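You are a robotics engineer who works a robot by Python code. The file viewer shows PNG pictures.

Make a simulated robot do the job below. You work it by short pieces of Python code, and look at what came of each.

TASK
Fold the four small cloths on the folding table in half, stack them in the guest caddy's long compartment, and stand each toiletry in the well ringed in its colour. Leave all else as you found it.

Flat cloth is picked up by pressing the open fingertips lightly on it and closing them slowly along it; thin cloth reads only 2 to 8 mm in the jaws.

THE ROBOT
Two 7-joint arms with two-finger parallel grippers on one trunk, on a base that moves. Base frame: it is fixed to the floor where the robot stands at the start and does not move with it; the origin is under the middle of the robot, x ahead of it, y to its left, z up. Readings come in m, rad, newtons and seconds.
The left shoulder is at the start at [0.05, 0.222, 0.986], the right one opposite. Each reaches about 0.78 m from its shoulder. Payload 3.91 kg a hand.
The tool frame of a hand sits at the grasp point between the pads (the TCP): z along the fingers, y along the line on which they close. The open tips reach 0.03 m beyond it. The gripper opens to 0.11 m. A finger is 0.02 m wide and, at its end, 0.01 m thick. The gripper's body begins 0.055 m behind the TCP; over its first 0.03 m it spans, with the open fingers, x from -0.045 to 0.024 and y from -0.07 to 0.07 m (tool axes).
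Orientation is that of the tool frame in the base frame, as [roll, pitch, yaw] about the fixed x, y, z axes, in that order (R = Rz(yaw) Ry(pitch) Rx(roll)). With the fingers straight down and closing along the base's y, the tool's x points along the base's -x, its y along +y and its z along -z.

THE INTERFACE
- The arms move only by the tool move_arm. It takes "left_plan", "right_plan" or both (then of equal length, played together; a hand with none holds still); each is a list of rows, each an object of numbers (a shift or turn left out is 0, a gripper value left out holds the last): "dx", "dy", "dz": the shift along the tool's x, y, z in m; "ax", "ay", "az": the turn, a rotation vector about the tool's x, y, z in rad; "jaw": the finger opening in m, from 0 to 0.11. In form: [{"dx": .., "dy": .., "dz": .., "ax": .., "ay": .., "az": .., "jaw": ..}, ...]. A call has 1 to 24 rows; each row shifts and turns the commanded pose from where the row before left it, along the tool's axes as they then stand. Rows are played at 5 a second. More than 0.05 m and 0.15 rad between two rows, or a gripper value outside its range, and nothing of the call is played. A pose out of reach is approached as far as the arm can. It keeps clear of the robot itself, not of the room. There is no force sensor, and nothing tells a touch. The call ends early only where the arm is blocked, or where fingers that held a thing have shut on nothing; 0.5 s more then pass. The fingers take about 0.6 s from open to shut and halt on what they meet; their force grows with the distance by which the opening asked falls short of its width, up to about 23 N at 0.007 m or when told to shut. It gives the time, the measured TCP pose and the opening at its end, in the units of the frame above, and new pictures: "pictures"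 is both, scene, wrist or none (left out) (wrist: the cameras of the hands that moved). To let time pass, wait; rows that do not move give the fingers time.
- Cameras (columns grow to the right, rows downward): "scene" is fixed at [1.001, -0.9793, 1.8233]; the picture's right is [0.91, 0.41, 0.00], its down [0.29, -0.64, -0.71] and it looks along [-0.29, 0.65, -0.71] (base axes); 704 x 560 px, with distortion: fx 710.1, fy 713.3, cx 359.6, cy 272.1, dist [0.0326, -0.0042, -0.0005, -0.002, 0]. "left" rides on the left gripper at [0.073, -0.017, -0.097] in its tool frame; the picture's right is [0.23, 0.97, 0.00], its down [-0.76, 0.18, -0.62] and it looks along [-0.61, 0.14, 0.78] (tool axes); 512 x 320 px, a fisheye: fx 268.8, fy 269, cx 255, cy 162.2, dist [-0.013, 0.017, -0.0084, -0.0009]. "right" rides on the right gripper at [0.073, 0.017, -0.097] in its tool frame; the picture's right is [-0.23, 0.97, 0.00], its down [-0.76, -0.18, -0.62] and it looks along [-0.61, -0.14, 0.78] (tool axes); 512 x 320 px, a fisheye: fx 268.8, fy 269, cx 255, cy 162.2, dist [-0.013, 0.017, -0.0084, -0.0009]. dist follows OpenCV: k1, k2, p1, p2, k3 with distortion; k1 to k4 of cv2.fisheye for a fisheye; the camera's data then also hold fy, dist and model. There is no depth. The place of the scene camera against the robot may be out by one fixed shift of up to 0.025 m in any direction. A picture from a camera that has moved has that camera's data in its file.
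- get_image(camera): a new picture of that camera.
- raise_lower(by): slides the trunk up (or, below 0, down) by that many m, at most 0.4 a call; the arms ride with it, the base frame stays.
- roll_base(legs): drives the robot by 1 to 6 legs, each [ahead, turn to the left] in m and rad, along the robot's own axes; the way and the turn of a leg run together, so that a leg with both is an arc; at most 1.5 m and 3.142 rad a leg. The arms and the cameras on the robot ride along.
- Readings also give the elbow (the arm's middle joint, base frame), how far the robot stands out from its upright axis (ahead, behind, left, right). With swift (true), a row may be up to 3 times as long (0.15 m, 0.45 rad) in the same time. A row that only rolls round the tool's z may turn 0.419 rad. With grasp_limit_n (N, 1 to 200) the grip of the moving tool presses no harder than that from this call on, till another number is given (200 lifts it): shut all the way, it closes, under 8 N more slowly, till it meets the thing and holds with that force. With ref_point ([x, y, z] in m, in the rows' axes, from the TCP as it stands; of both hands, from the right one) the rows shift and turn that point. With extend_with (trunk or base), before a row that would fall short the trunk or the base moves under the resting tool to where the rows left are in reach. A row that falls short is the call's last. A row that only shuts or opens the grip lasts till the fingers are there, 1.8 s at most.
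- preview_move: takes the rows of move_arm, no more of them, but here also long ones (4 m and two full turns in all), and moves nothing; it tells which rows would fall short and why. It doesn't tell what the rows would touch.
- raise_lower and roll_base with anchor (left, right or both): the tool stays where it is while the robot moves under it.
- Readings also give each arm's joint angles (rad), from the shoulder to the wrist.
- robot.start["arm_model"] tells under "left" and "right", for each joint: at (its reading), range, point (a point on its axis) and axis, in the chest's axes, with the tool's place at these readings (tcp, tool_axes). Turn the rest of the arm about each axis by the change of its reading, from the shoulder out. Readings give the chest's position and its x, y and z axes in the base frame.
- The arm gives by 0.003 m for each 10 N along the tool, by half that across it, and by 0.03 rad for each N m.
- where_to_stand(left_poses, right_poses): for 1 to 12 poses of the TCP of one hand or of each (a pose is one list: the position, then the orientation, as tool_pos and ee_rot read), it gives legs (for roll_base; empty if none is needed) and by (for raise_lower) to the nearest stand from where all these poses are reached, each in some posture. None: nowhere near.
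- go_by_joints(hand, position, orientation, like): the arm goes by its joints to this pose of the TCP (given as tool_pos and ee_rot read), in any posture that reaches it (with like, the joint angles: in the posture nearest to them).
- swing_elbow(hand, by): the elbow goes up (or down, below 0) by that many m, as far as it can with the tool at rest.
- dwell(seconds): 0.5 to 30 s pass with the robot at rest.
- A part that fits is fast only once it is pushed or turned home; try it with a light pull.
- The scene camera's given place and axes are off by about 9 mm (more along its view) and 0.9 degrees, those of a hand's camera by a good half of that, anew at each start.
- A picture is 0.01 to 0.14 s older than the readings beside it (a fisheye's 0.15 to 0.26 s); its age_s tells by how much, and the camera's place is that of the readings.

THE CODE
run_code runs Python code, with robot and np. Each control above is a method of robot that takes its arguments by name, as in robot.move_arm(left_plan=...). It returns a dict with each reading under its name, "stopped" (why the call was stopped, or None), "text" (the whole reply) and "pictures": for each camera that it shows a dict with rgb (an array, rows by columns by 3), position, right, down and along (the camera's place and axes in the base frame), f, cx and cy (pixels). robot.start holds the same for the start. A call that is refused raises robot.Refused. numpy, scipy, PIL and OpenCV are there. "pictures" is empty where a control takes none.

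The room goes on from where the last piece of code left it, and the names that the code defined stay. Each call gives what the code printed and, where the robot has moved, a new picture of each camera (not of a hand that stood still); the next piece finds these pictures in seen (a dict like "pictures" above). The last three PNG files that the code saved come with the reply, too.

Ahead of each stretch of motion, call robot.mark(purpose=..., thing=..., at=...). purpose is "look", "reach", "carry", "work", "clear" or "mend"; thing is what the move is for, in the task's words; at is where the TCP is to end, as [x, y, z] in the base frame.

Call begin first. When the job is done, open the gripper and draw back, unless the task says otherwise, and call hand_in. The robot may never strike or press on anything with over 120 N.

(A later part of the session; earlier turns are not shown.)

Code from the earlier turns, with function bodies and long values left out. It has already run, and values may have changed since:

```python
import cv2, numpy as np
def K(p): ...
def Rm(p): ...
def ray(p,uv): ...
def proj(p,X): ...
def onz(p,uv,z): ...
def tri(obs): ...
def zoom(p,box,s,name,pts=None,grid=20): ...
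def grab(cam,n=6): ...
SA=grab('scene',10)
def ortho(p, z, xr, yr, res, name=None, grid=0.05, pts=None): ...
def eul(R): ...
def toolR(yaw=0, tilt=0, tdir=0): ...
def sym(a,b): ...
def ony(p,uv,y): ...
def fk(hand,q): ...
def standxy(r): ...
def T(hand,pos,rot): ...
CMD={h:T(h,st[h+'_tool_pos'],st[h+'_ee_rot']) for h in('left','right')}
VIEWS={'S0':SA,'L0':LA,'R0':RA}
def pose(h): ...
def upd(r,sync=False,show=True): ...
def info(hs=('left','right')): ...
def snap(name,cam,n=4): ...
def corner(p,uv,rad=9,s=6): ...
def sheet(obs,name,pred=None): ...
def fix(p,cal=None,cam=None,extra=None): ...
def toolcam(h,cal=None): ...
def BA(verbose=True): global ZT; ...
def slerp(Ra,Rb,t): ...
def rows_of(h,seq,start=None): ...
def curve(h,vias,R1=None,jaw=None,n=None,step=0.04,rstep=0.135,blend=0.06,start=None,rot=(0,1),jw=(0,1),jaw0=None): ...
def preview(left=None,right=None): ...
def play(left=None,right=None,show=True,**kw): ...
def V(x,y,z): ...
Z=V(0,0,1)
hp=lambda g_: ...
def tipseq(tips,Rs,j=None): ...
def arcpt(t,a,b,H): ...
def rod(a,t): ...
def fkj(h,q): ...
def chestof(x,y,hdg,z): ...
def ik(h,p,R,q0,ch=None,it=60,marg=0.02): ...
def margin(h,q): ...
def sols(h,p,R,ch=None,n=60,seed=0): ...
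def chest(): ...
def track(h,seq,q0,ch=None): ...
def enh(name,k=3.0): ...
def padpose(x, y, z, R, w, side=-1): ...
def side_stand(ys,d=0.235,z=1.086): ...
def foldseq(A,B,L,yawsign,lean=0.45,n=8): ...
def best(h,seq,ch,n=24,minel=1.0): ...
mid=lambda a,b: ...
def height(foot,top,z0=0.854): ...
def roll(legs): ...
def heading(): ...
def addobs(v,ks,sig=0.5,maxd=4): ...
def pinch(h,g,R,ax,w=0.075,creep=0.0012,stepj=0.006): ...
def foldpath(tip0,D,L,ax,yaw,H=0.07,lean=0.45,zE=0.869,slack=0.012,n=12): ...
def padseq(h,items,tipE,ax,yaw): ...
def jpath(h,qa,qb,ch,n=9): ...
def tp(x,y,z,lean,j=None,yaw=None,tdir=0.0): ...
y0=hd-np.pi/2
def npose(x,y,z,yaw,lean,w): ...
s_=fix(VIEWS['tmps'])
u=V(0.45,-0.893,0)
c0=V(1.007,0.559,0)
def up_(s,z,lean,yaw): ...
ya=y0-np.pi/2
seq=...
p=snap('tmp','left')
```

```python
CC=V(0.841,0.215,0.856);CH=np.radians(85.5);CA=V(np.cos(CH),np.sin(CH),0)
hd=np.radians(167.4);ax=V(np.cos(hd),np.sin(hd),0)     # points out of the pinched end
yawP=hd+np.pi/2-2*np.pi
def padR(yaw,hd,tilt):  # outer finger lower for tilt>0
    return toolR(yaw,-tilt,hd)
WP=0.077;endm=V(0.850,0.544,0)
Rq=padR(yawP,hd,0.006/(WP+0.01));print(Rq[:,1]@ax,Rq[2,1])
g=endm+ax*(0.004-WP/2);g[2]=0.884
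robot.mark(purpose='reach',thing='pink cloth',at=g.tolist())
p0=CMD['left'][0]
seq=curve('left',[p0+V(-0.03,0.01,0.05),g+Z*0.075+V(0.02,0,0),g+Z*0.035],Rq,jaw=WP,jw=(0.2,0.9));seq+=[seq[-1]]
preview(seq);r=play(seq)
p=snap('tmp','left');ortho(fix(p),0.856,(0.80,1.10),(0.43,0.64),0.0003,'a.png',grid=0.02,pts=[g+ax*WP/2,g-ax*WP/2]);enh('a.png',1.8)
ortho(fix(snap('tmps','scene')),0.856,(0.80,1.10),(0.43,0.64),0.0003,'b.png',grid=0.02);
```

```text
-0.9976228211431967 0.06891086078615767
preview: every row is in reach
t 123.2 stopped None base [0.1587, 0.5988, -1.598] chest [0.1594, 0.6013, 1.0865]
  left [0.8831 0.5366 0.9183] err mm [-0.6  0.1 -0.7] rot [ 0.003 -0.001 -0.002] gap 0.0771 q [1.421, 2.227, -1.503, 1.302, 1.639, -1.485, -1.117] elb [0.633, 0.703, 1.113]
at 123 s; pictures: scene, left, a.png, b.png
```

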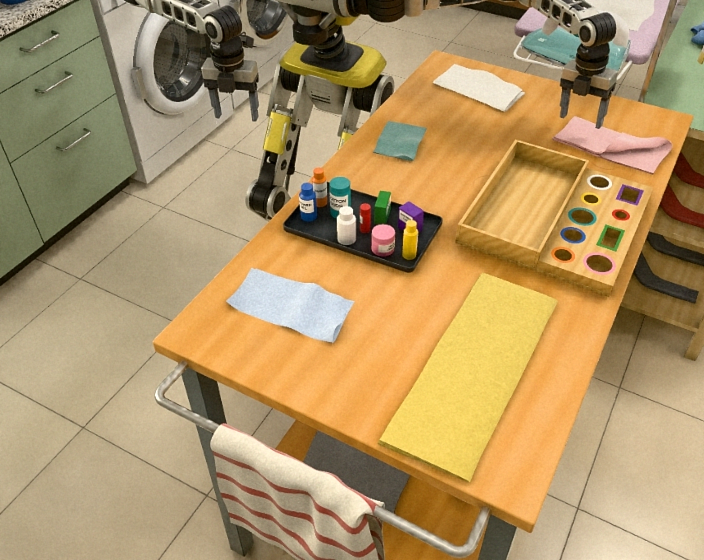

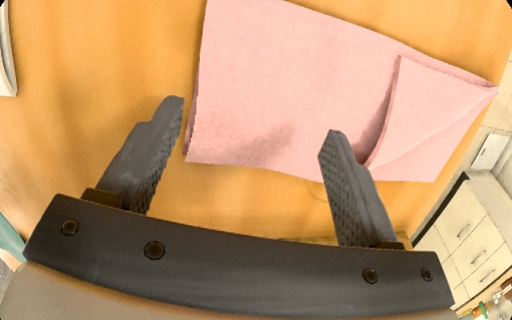

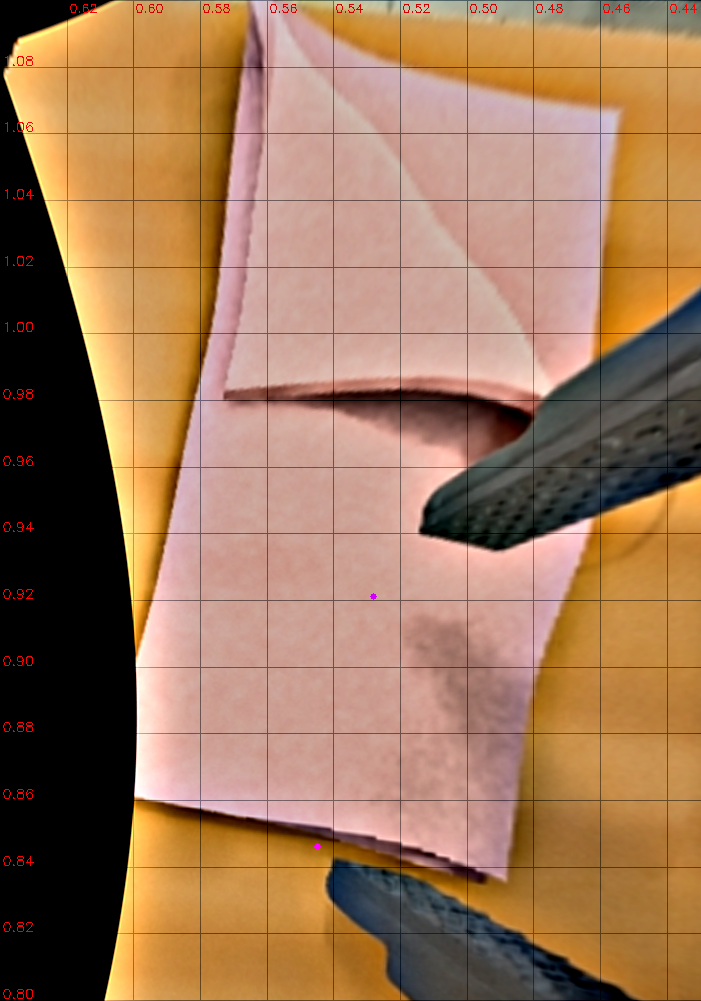

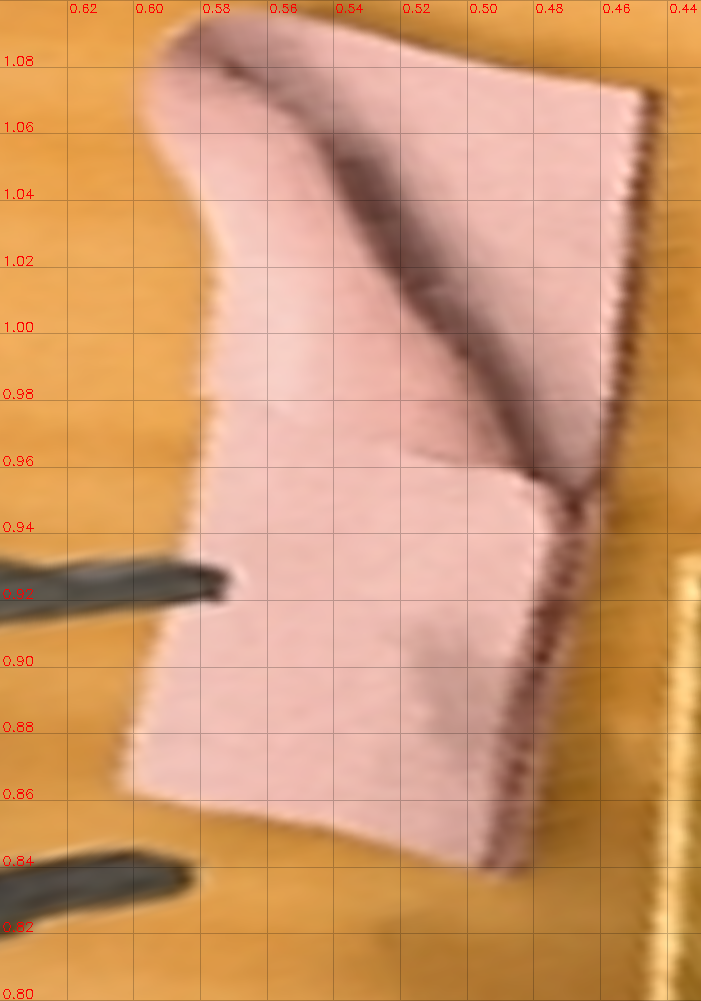

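```python
def dpose(I,ax,yaw,w,dh,dz=0.0,cap=0.2):
    hd=np.arctan2(ax[1],ax[0]);t=min(cap,dh/(w+0.006));R=padR(yaw,hd,t);side=np.sign(R[:,1]@ax)
    return (I+Z*dz-R[:,2]*0.03+R[:,1]*side*w/2,R,w)
def dpinch(I,ax,yaw,w,dh,wend=0.012):
    ws=list(np.arange(w-0.006,wend+0.002,-0.006));seq=[dpose(I,ax,yaw,x,dh) for x in ws]
    e=dpose(I,ax,yaw,wend-0.002,dh);return seq+[(e[0],e[1],0.0)]*2
I=endm+ax*(0.005-WP);I[2]=0.855
seq=[dpose(I,ax,yawP,WP,0.006,dz) for dz in (0.018,0.007,0.002,0)]
r=play(seq)
press=pose('left')[0][2]-seq[-1][0][2];print('press',press)
if 0.0007<press<0.005:
    robot.mark(purpose='carry',thing='pink cloth',at=[0.846,0.285,0.90])
    r=play(dpinch(I,ax,yawP,WP,0.006,wend=0.016))
p=snap('tmp','left');zoom(p,(0,0,512,320),3,'l.png')
zoom(snap('tmps','scene'),(520,70,690,185),8,'s.png');enh('s.png',1.8)
```

```text
t 124.3 stopped None base [0.1587, 0.5989, -1.598] chest [0.159, 0.6013, 1.0866]
  left [0.8802 0.5369 0.8837] err mm [-0.5 -0.2  1.6] rot [ 0.001 -0.007  0.002] gap 0.0768 q [1.466, 2.232, -1.62, 1.326, 1.628, -1.391, -1.098] elb [0.632, 0.705, 1.103]
press 0.001559060887051933
t 127.0 stopped None base [0.1588, 0.5989, -1.598] chest [0.1589, 0.6013, 1.0865]
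  left [0.907  0.5308 0.8846] err mm [-0.8 -0.3  1.6] rot [ 0.002 -0.006  0.   ] gap 0.0125 q [1.477, 2.22, -1.628, 1.307, 1.562, -1.276, -1.093] elb [0.634, 0.703, 1.101]
at 127 s; pictures: scene, left, l.png, s.png
```

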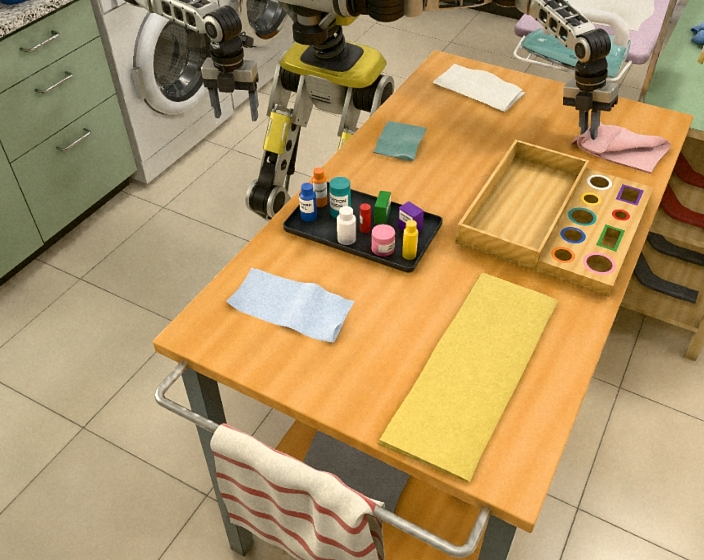

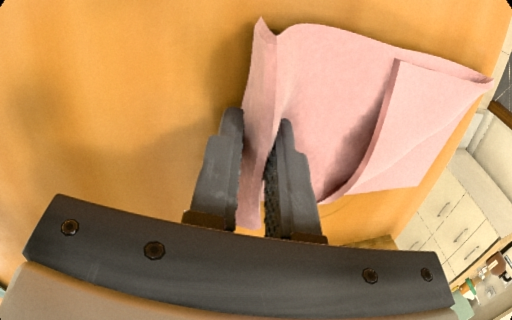

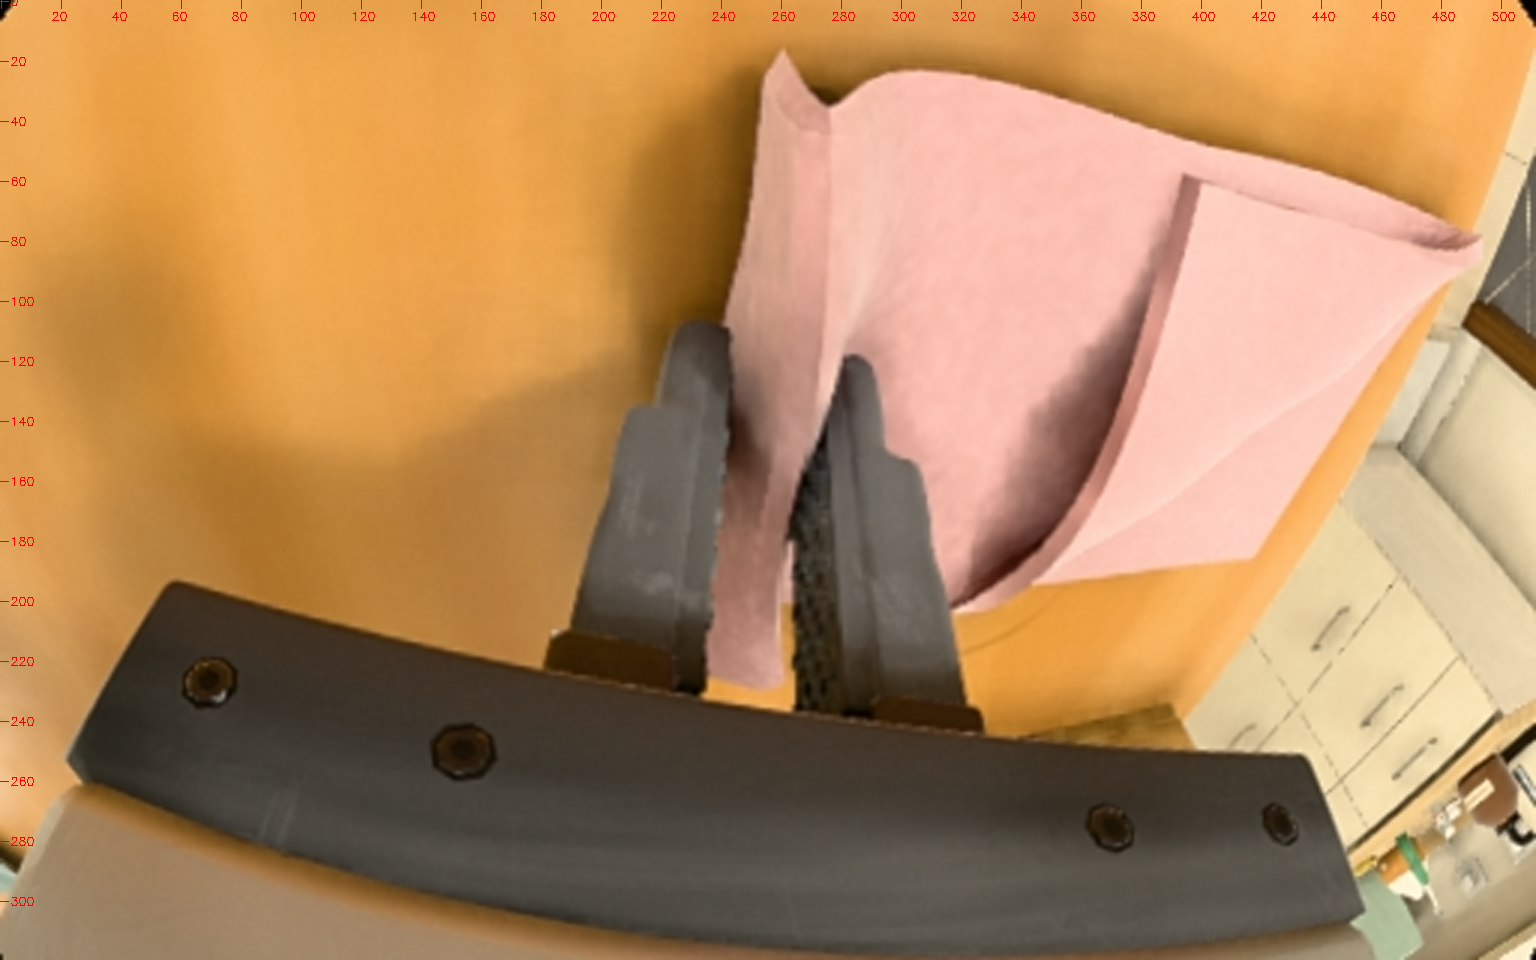

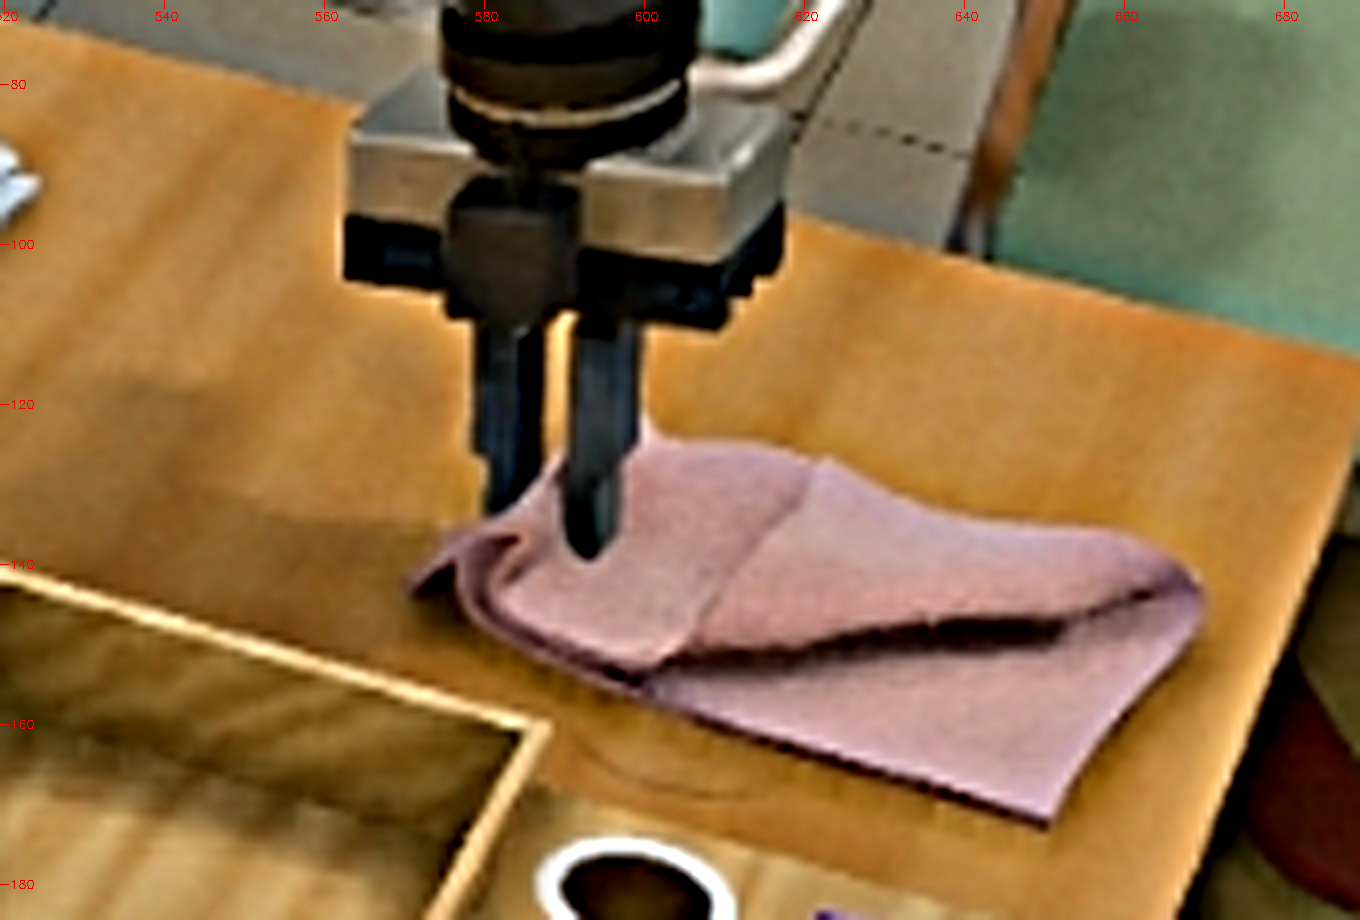

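```python
def lift_trunk(by):
    c0=chest()[0];r=upd(robot.raise_lower(by=by),show=False);d=chest()[0]-c0
    for h in CMD: CMD[h]=(CMD[h][0]+V(0,0,d[2]),CMD[h][1])
    info()
p0,R0_=CMD['left']
seq=curve('left',[p0+V(0.012,0,0.06),V(0.885,0.532,1.03)],toolR(yawP,0.12,0),step=0.028)
preview(seq);r=play(seq)
lift_trunk(0.1)
p=snap('tmp','left');zoom(p,(0,0,512,320),3,'l.png')
zoom(snap('tmps','scene'),(520,0,690,185),5,'s.png');enh('s.png',1.8)
```

```text
preview: every row is in reach
t 128.8 stopped None base [0.1587, 0.5989, -1.598] chest [0.1597, 0.6013, 1.0865]
  left [0.8845 0.5326 1.0297] err mm [-0.5  0.6 -0.3] rot [-0.004 -0.005  0.001] gap 0.0118 q [1.236, 2.227, -1.122, 1.251, 1.634, -1.702, -1.121] elb [0.631, 0.694, 1.15]
t 130.7 stopped None base [0.1588, 0.5988, -1.598] chest [0.1596, 0.6011, 1.1865]
  left [0.8847 0.5319 1.1284] err mm [-0.3 -0.1 -1.6] rot [-0.004 -0.005  0.001] gap 0.0118 q [1.232, 2.227, -1.127, 1.251, 1.639, -1.695, -1.121] elb [0.631, 0.694, 1.25]
  right [0.1732 0.1716 1.0493] err mm [-0.2 -0.2 -1.1] rot [0. 0. 0.] gap 0.0749 q [1.742, 0.166, -1.611, 1.504, -1.4, 1.566, -2.119] elb [-0.101, 0.265, 1.236]
at 132 s; pictures: scene, right, left, l.png, s.png
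```

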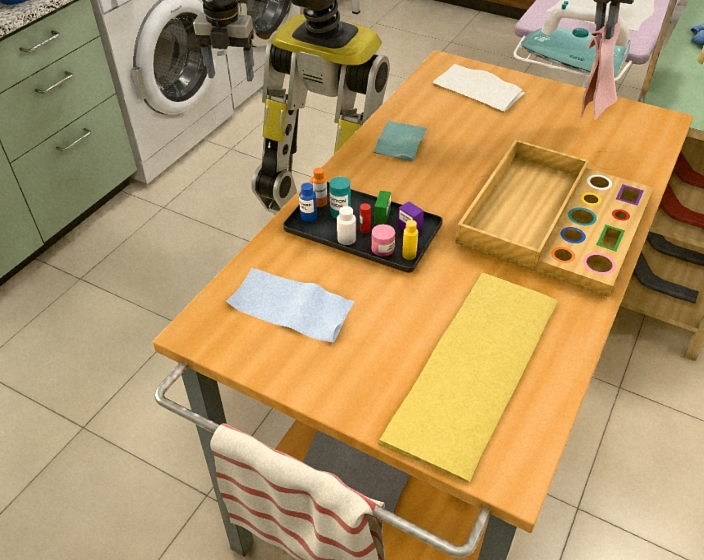

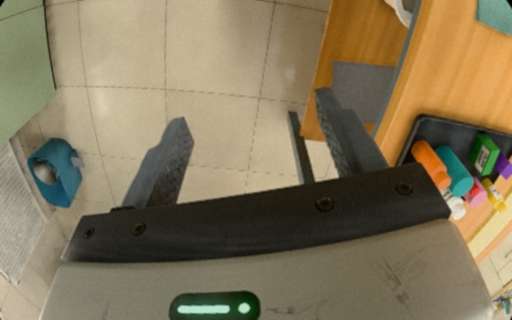

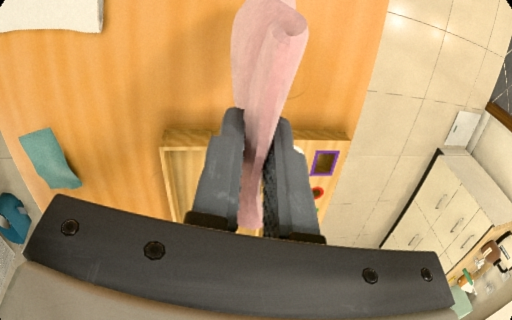

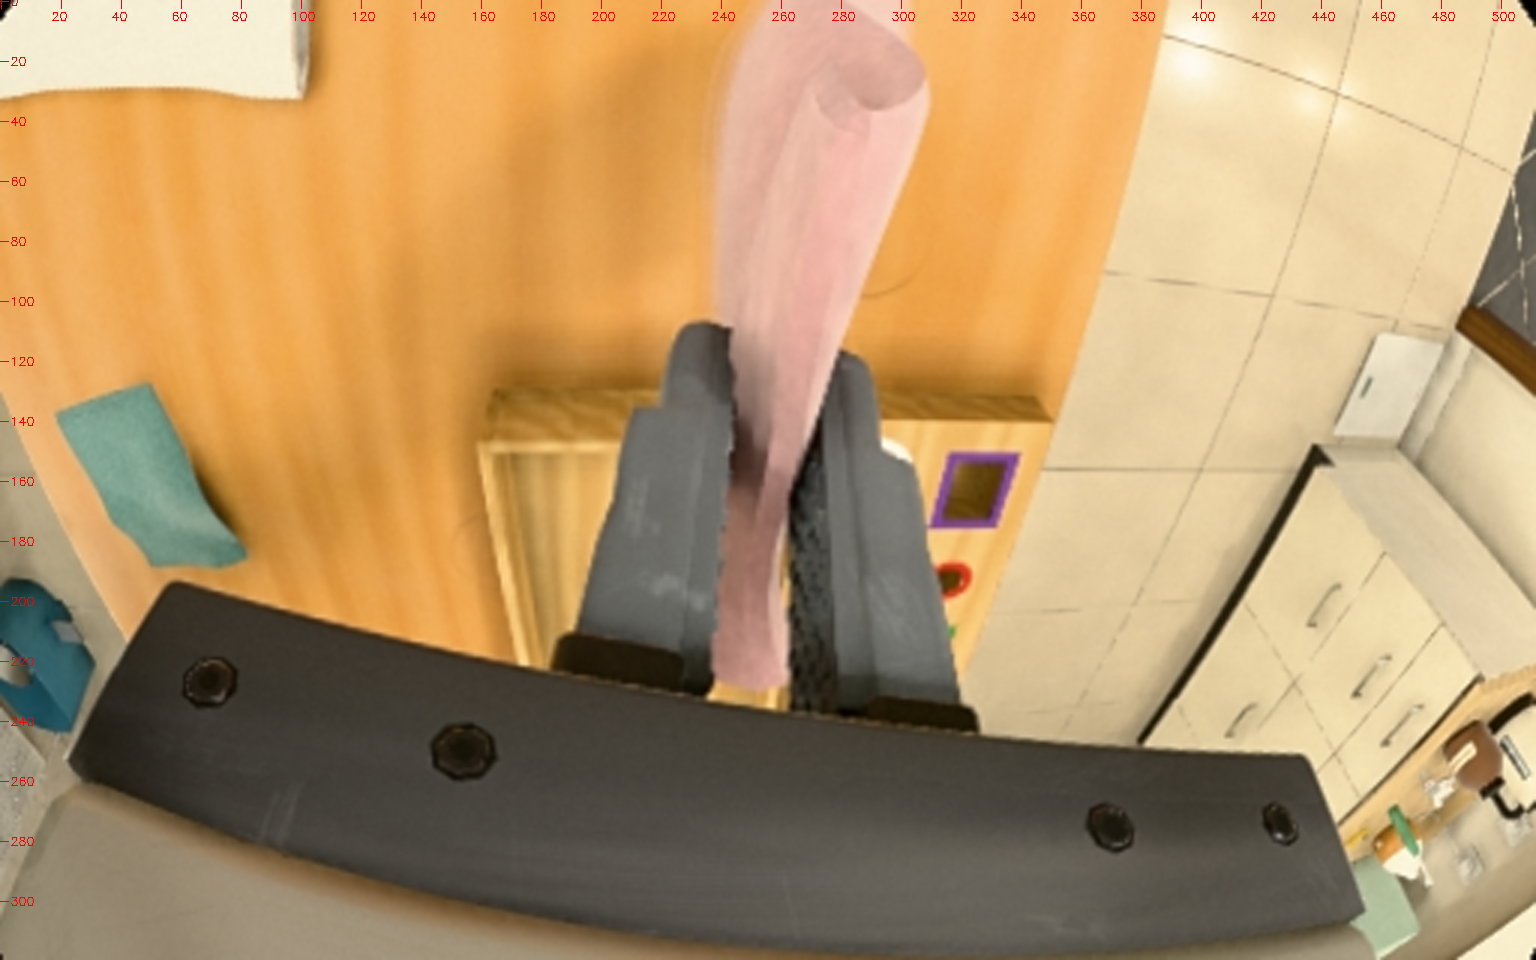

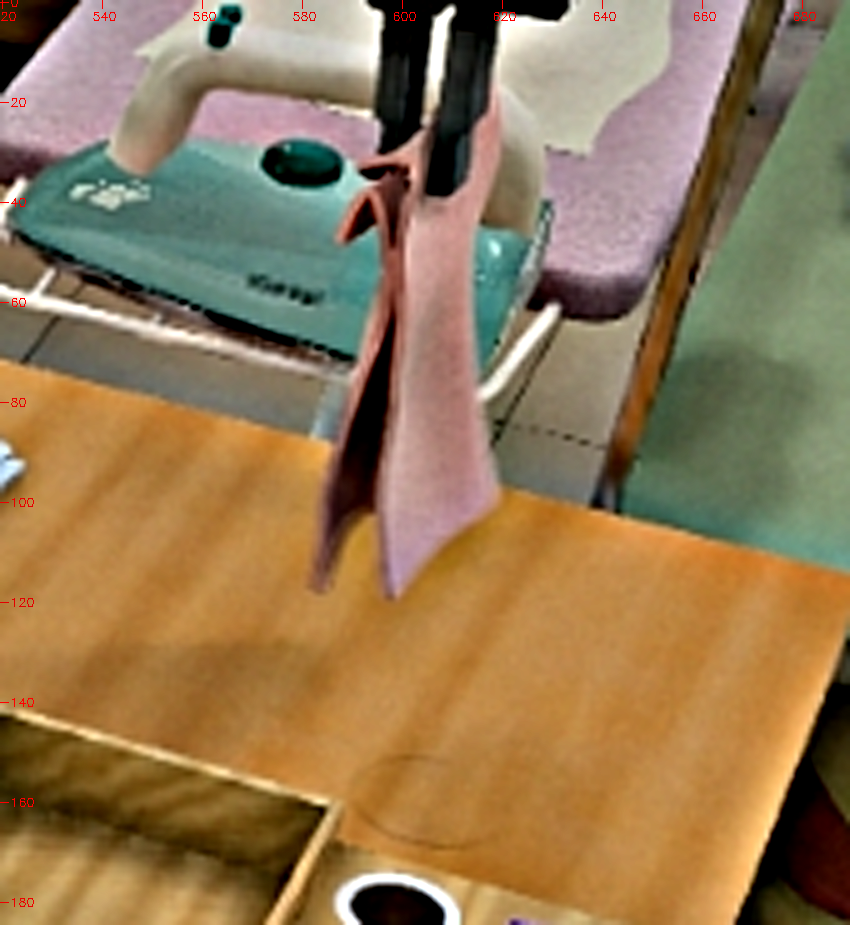

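```python
s_=fix(VIEWS['tmps'])
for y in (0.465,0.48,0.495): print(ony(s_,[(583,117.5),(598,119)],y).round(3).tolist(),ony(s_,[(619,99)],y+0.11).round(3).tolist())
zb=ony(s_,[(598,119)],0.48)[0][2]
if zb>0.908:
    r=roll([[0.255,np.radians(-94.2)-heading()]])
    p=snap('L11','left');zoom(snap('tmps','scene'),(440,0,690,300),3,'s.png')
```

```text
[[0.896, 0.465, 0.94], [0.928, 0.465, 0.945]] [[0.954, 0.575, 0.94]]
[[0.894, 0.48, 0.931], [0.927, 0.48, 0.936]] [[0.954, 0.59, 0.932]]
[[0.893, 0.495, 0.922], [0.926, 0.495, 0.927]] [[0.953, 0.605, 0.923]]
t 135.8 stopped None base [0.1467, 0.3559, -1.644] chest [0.146, 0.3525, 1.1863]
  left [0.8663 0.2454 1.1292] err mm [-0.4  0.3 -0.7] rot [-0.001 -0.003  0.004] gap 0.0118 q [1.227, 2.227, -1.124, 1.25, 1.639, -1.698, -1.119] elb [0.622, 0.42, 1.251]
  right [ 0.1371 -0.077   1.0504] err mm [ 0.  -0.1  0.2] rot [-0.     0.     0.001] gap 0.0749 q [1.744, 0.166, -1.609, 1.503, -1.398, 1.567, -2.119] elb [-0.132, 0.031, 1.237]
at 136 s; pictures: scene, right, left, s.png
```

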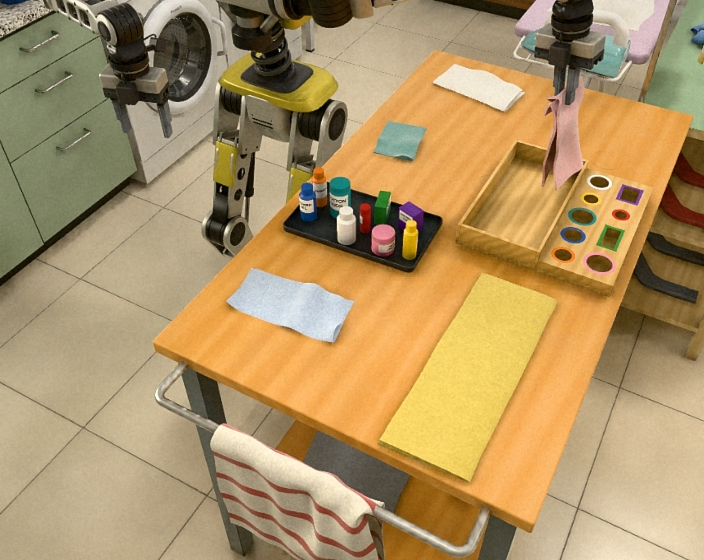

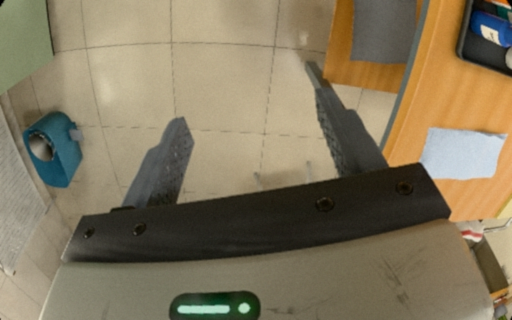

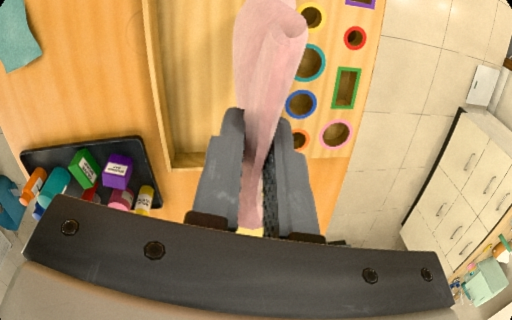

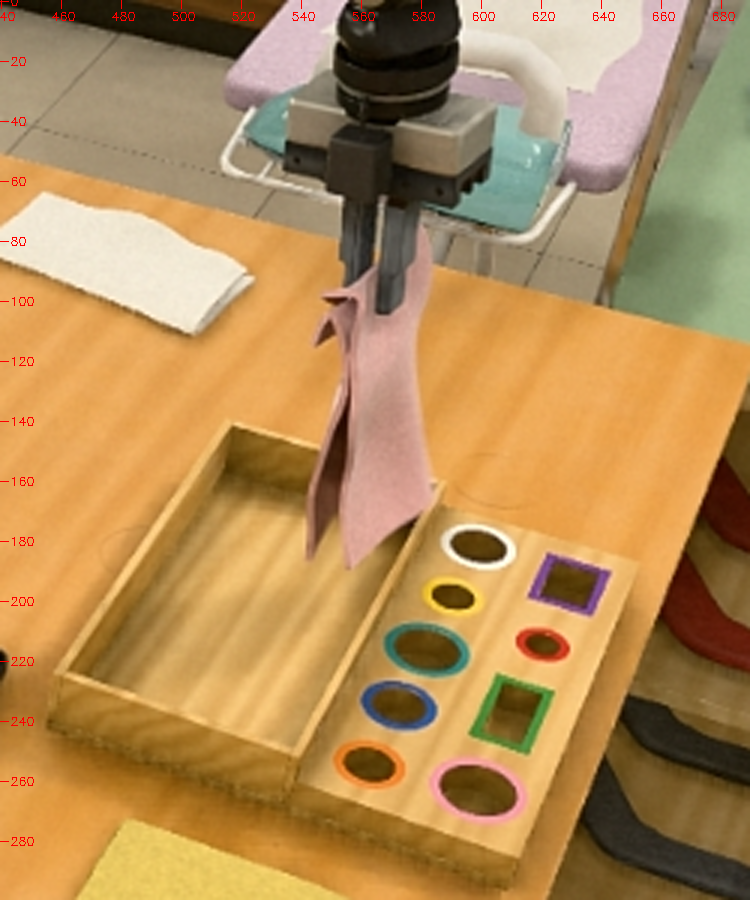

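```python
CN=np.cross(CA,Z)   # across the compartment, away from the robot
def cpose(s,z,lean,yaw,j=None,off=0.0,dirn=1):
    R=toolR(yaw,lean,CH+np.pi if dirn>0 else CH);t=CC+CA*s*dirn+CN*off;t[2]=z
    return (t-R[:,2]*0.03,R,j)
yC=CH-np.pi/2
q0,Q0_,_=cpose(-0.125,1.062,0,yC)
p0=CMD['left'][0]
seq=curve('left',[V(0.84,0.15,1.125),q0],Q0_,n=14,rot=(0,0.9));seq+=[seq[-1]]*2
LAY=[(-0.13,0.186,0),(-0.113,0.172,0.02),(-0.09,0.159,0.06),(-0.065,0.141,0.11),(-0.04,0.117,0.17),(-0.015,0.091,0.23),(0.01,0.065,0.29),(0.033,0.043,0.34),(0.05,0.028,0.38),(0.06,0.021,0.4)]
lay=[cpose(s,0.857+h,l,yC) for s,h,l in LAY]
preview(seq+lay);r=play(seq)
p=snap('L12','left');zoom(snap('tmps','scene'),(440,40,690,300),4,'s.png')
```

```text
preview: every row is in reach
t 141.5 stopped None base [0.1467, 0.3554, -1.644] chest [0.1461, 0.3522, 1.1863]
  left [0.8311 0.0898 1.0907] err mm [-0.1 -0.6 -1.3] rot [-0.004 -0.009  0.009] gap 0.0106 q [1.028, 1.866, -0.939, 1.148, 1.66, -1.723, 0.916] elb [0.657, 0.317, 1.233]
at 142 s; pictures: scene, left, s.png
```

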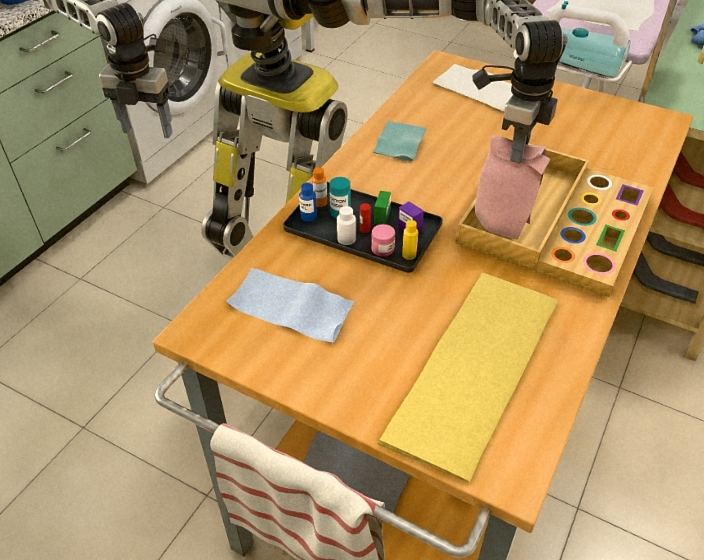

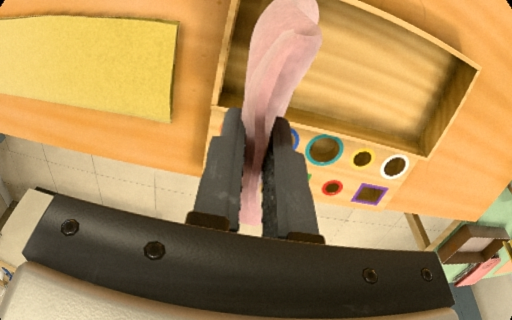

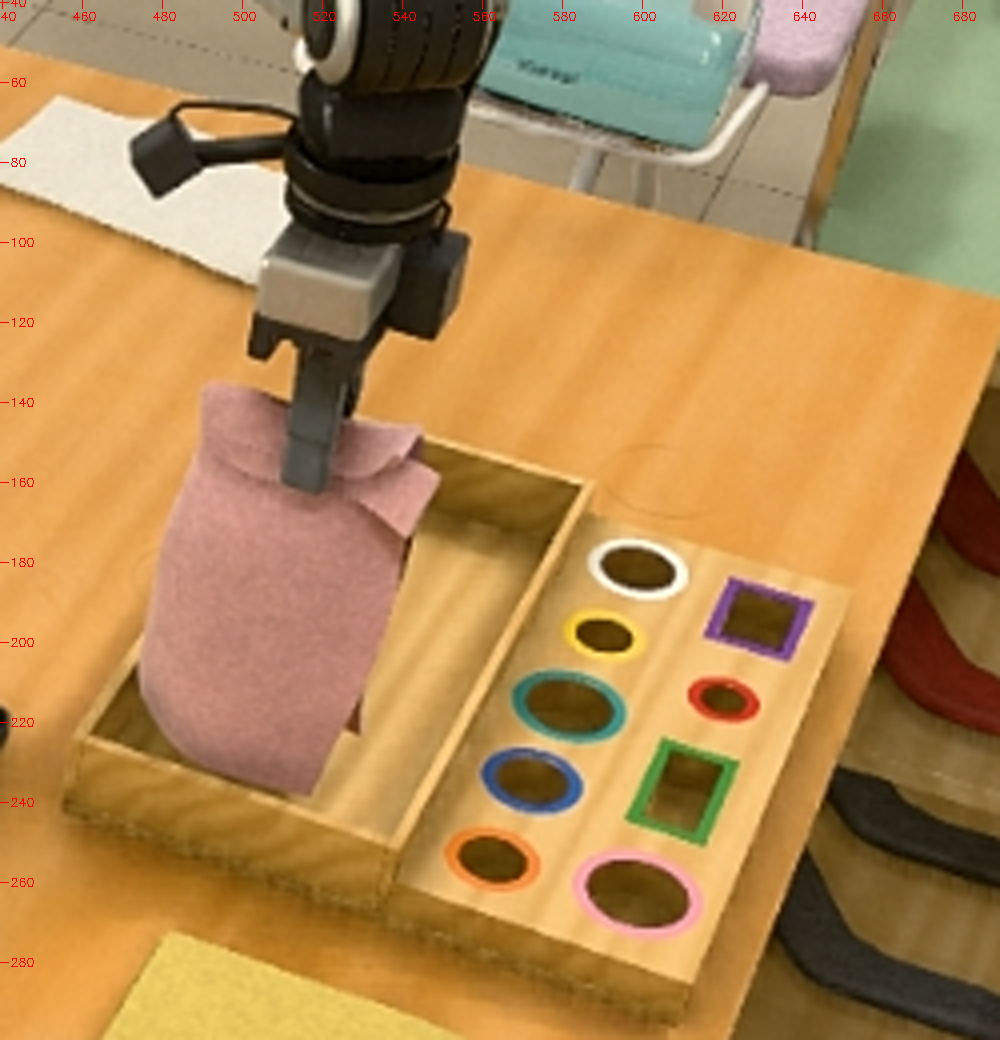

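```python
s_=fix(VIEWS['tmps'])
def cl(X): X=np.array(X).reshape(-1,3)-CC;return np.c_[X@CA,X@CN,X[:,2]+CC[2]].round(3).tolist()
for z in (0.885,0.895,0.905): print(z,cl(onz(s_,[(474.5,208),(485,227),(517,238),(529.5,223)],z)))
print('rim',cl(onz(s_,[(457.5,223.5),(588.5,160),(539,252)],0.899)))
zoom(VIEWS['L12'],(200,0,360,240),4,'l.png',grid=10);enh('l.png',2)
```

```text
0.885 [[-0.088, -0.076, 0.885], [-0.132, -0.036, 0.885], [-0.132, 0.031, 0.885], [-0.078, 0.038, 0.885]]
0.895 [[-0.1, -0.073, 0.895], [-0.144, -0.032, 0.895], [-0.143, 0.034, 0.895], [-0.09, 0.04, 0.895]]
0.905 [[-0.112, -0.069, 0.905], [-0.155, -0.029, 0.905], [-0.155, 0.036, 0.905], [-0.102, 0.042, 0.905]]
rim [[-0.165, -0.082, 0.899], [0.165, 0.083, 0.899], [-0.165, 0.084, 0.899]]
at 142 s; pictures: l.png
```

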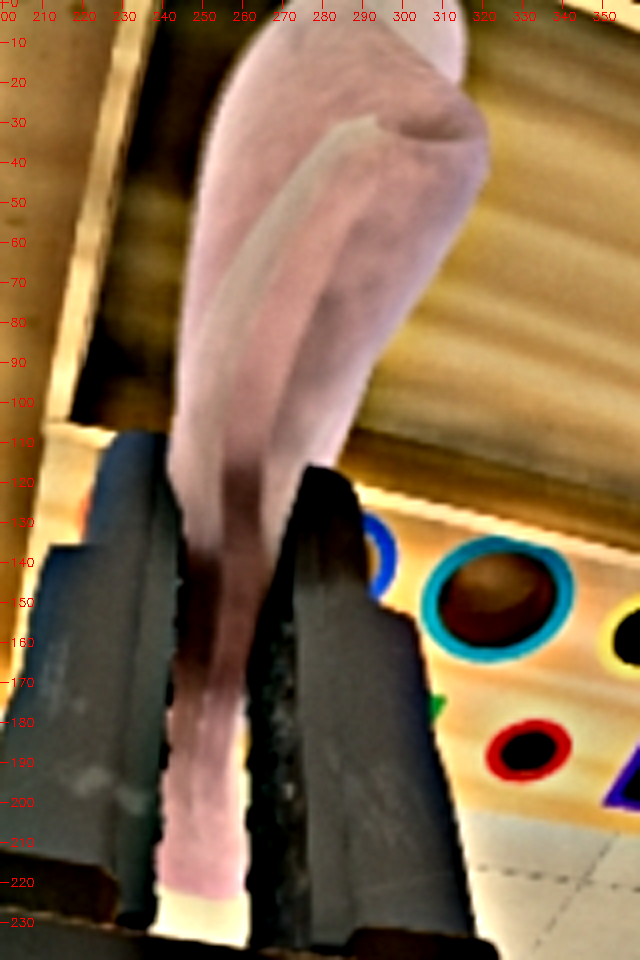

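```python
LAY=[(-0.139,0.198,0,0.012),(-0.147,0.186,0,0.019),(-0.14,0.174,0.01,0.019),(-0.118,0.163,0.03,0.018),(-0.092,0.152,0.06,0.016),(-0.066,0.136,0.11,0.014),(-0.04,0.114,0.17,0.011),(-0.014,0.09,0.23,0.009),(0.012,0.066,0.29,0.006),(0.036,0.045,0.34,0.004),(0.055,0.031,0.38,0.003),(0.066,0.024,0.4,0.002)]
lay=[cpose(s,0.857+h,l,yC,off=o) for s,h,l,o in LAY]
r=play(lay+[lay[-1]])
p=snap('tmp','left');zoom(p,(0,0,512,320),3,'l.png');zoom(snap('tmps','scene'),(440,90,660,290),5,'s.png')
```

```text
t 145.3 stopped None base [0.1467, 0.3554, -1.644] chest [0.146, 0.352, 1.1864]
  left [0.8492 0.2916 0.9079] err mm [ 0.1 -0.7 -0.7] rot [-0.004 -0.005  0.007] gap 0.0106 q [1.588, 2.37, -1.943, 1.19, 2.115, -1.108, 0.213] elb [0.6, 0.467, 1.176]
at 145 s; pictures: scene, left, l.png, s.png
```

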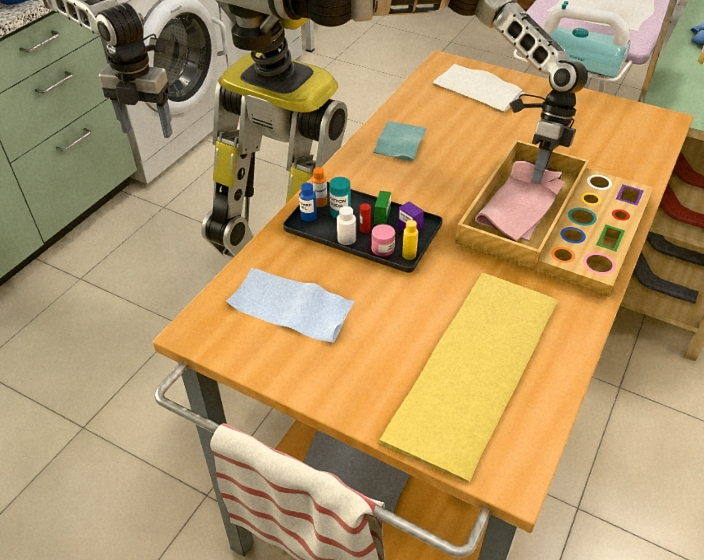

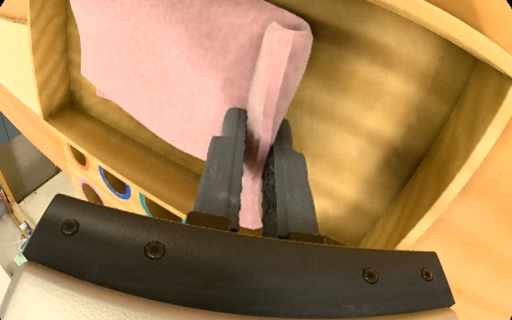

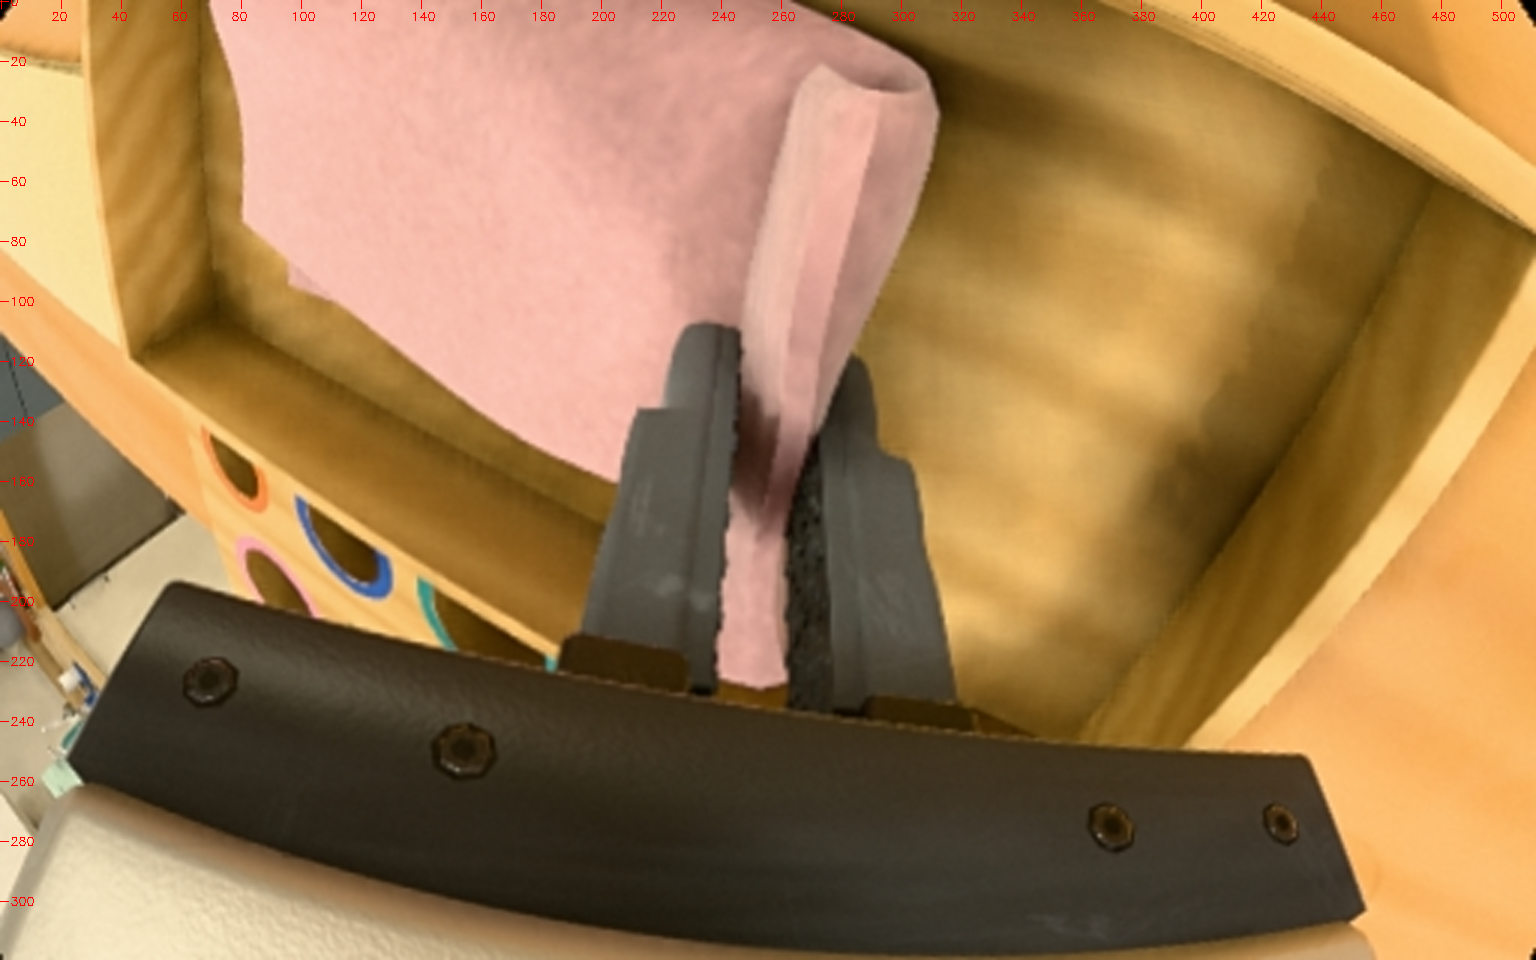

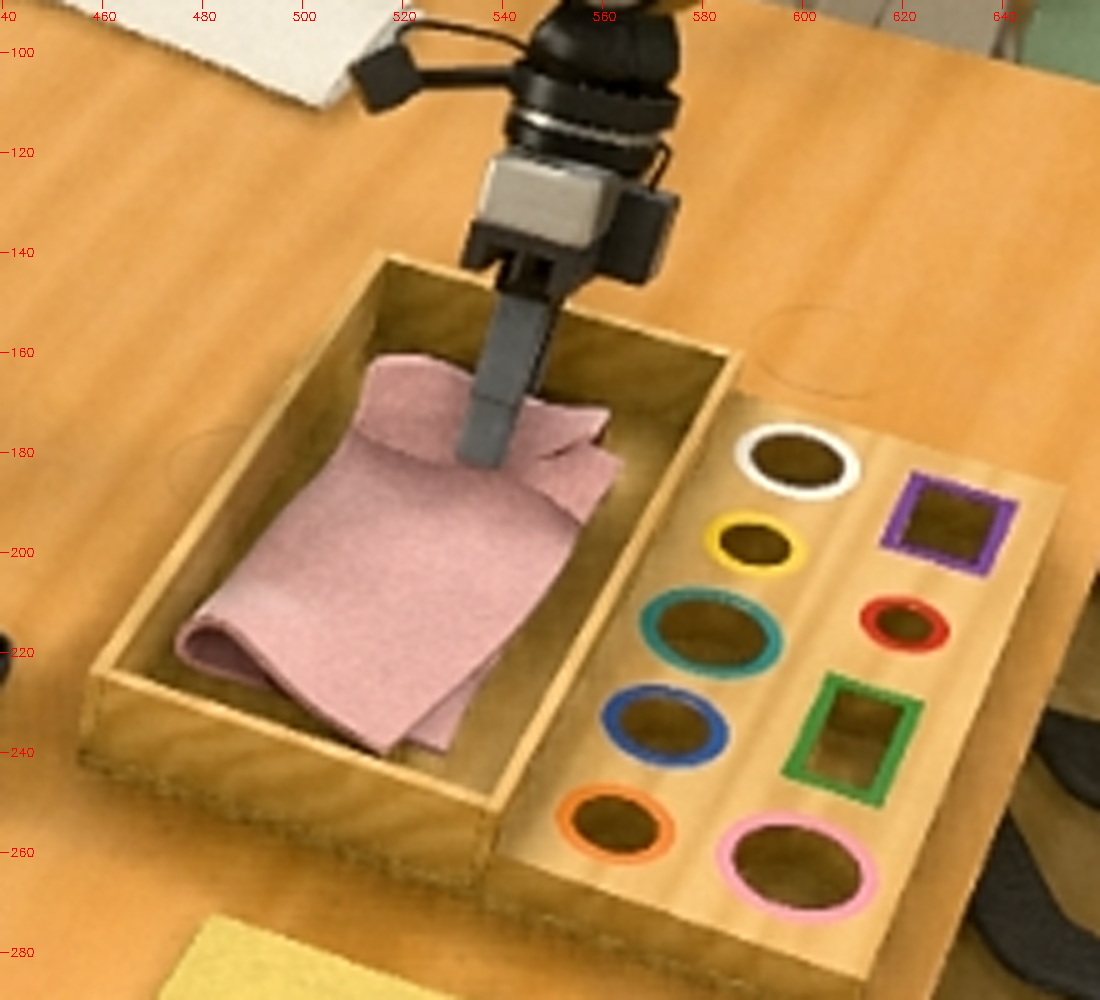

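```python
tipE=lay[-1][0]+lay[-1][1][:,2]*0.03
rel=padseq('left',[(-0.008,0.882,0.3,0.025),(-0.011,0.883,0.18,0.05),(-0.013,0.882,0.06,0.072),(-0.014,0.881,0,0.08)],tipE,-CA,yC)
robot.mark(purpose='clear',thing='pink cloth',at=rel[-1][0].tolist())
r=play(rel+[rel[-1]]*2)
p=snap('tmp','left');zoom(p,(0,0,512,320),3,'l.png');zoom(snap('tmps','scene'),(440,90,660,290),5,'s.png')
```

```text
t 146.5 stopped None base [0.1467, 0.3554, -1.644] chest [0.1461, 0.3523, 1.1863]
  left [0.8501 0.3066 0.9094] err mm [-0.1  0.  -1.6] rot [ 0.001 -0.004  0.007] gap 0.0794 q [1.3, 2.239, -1.922, 1.278, 1.923, -1.093, 0.501] elb [0.621, 0.43, 1.225]
at 147 s; pictures: scene, left, l.png, s.png
```

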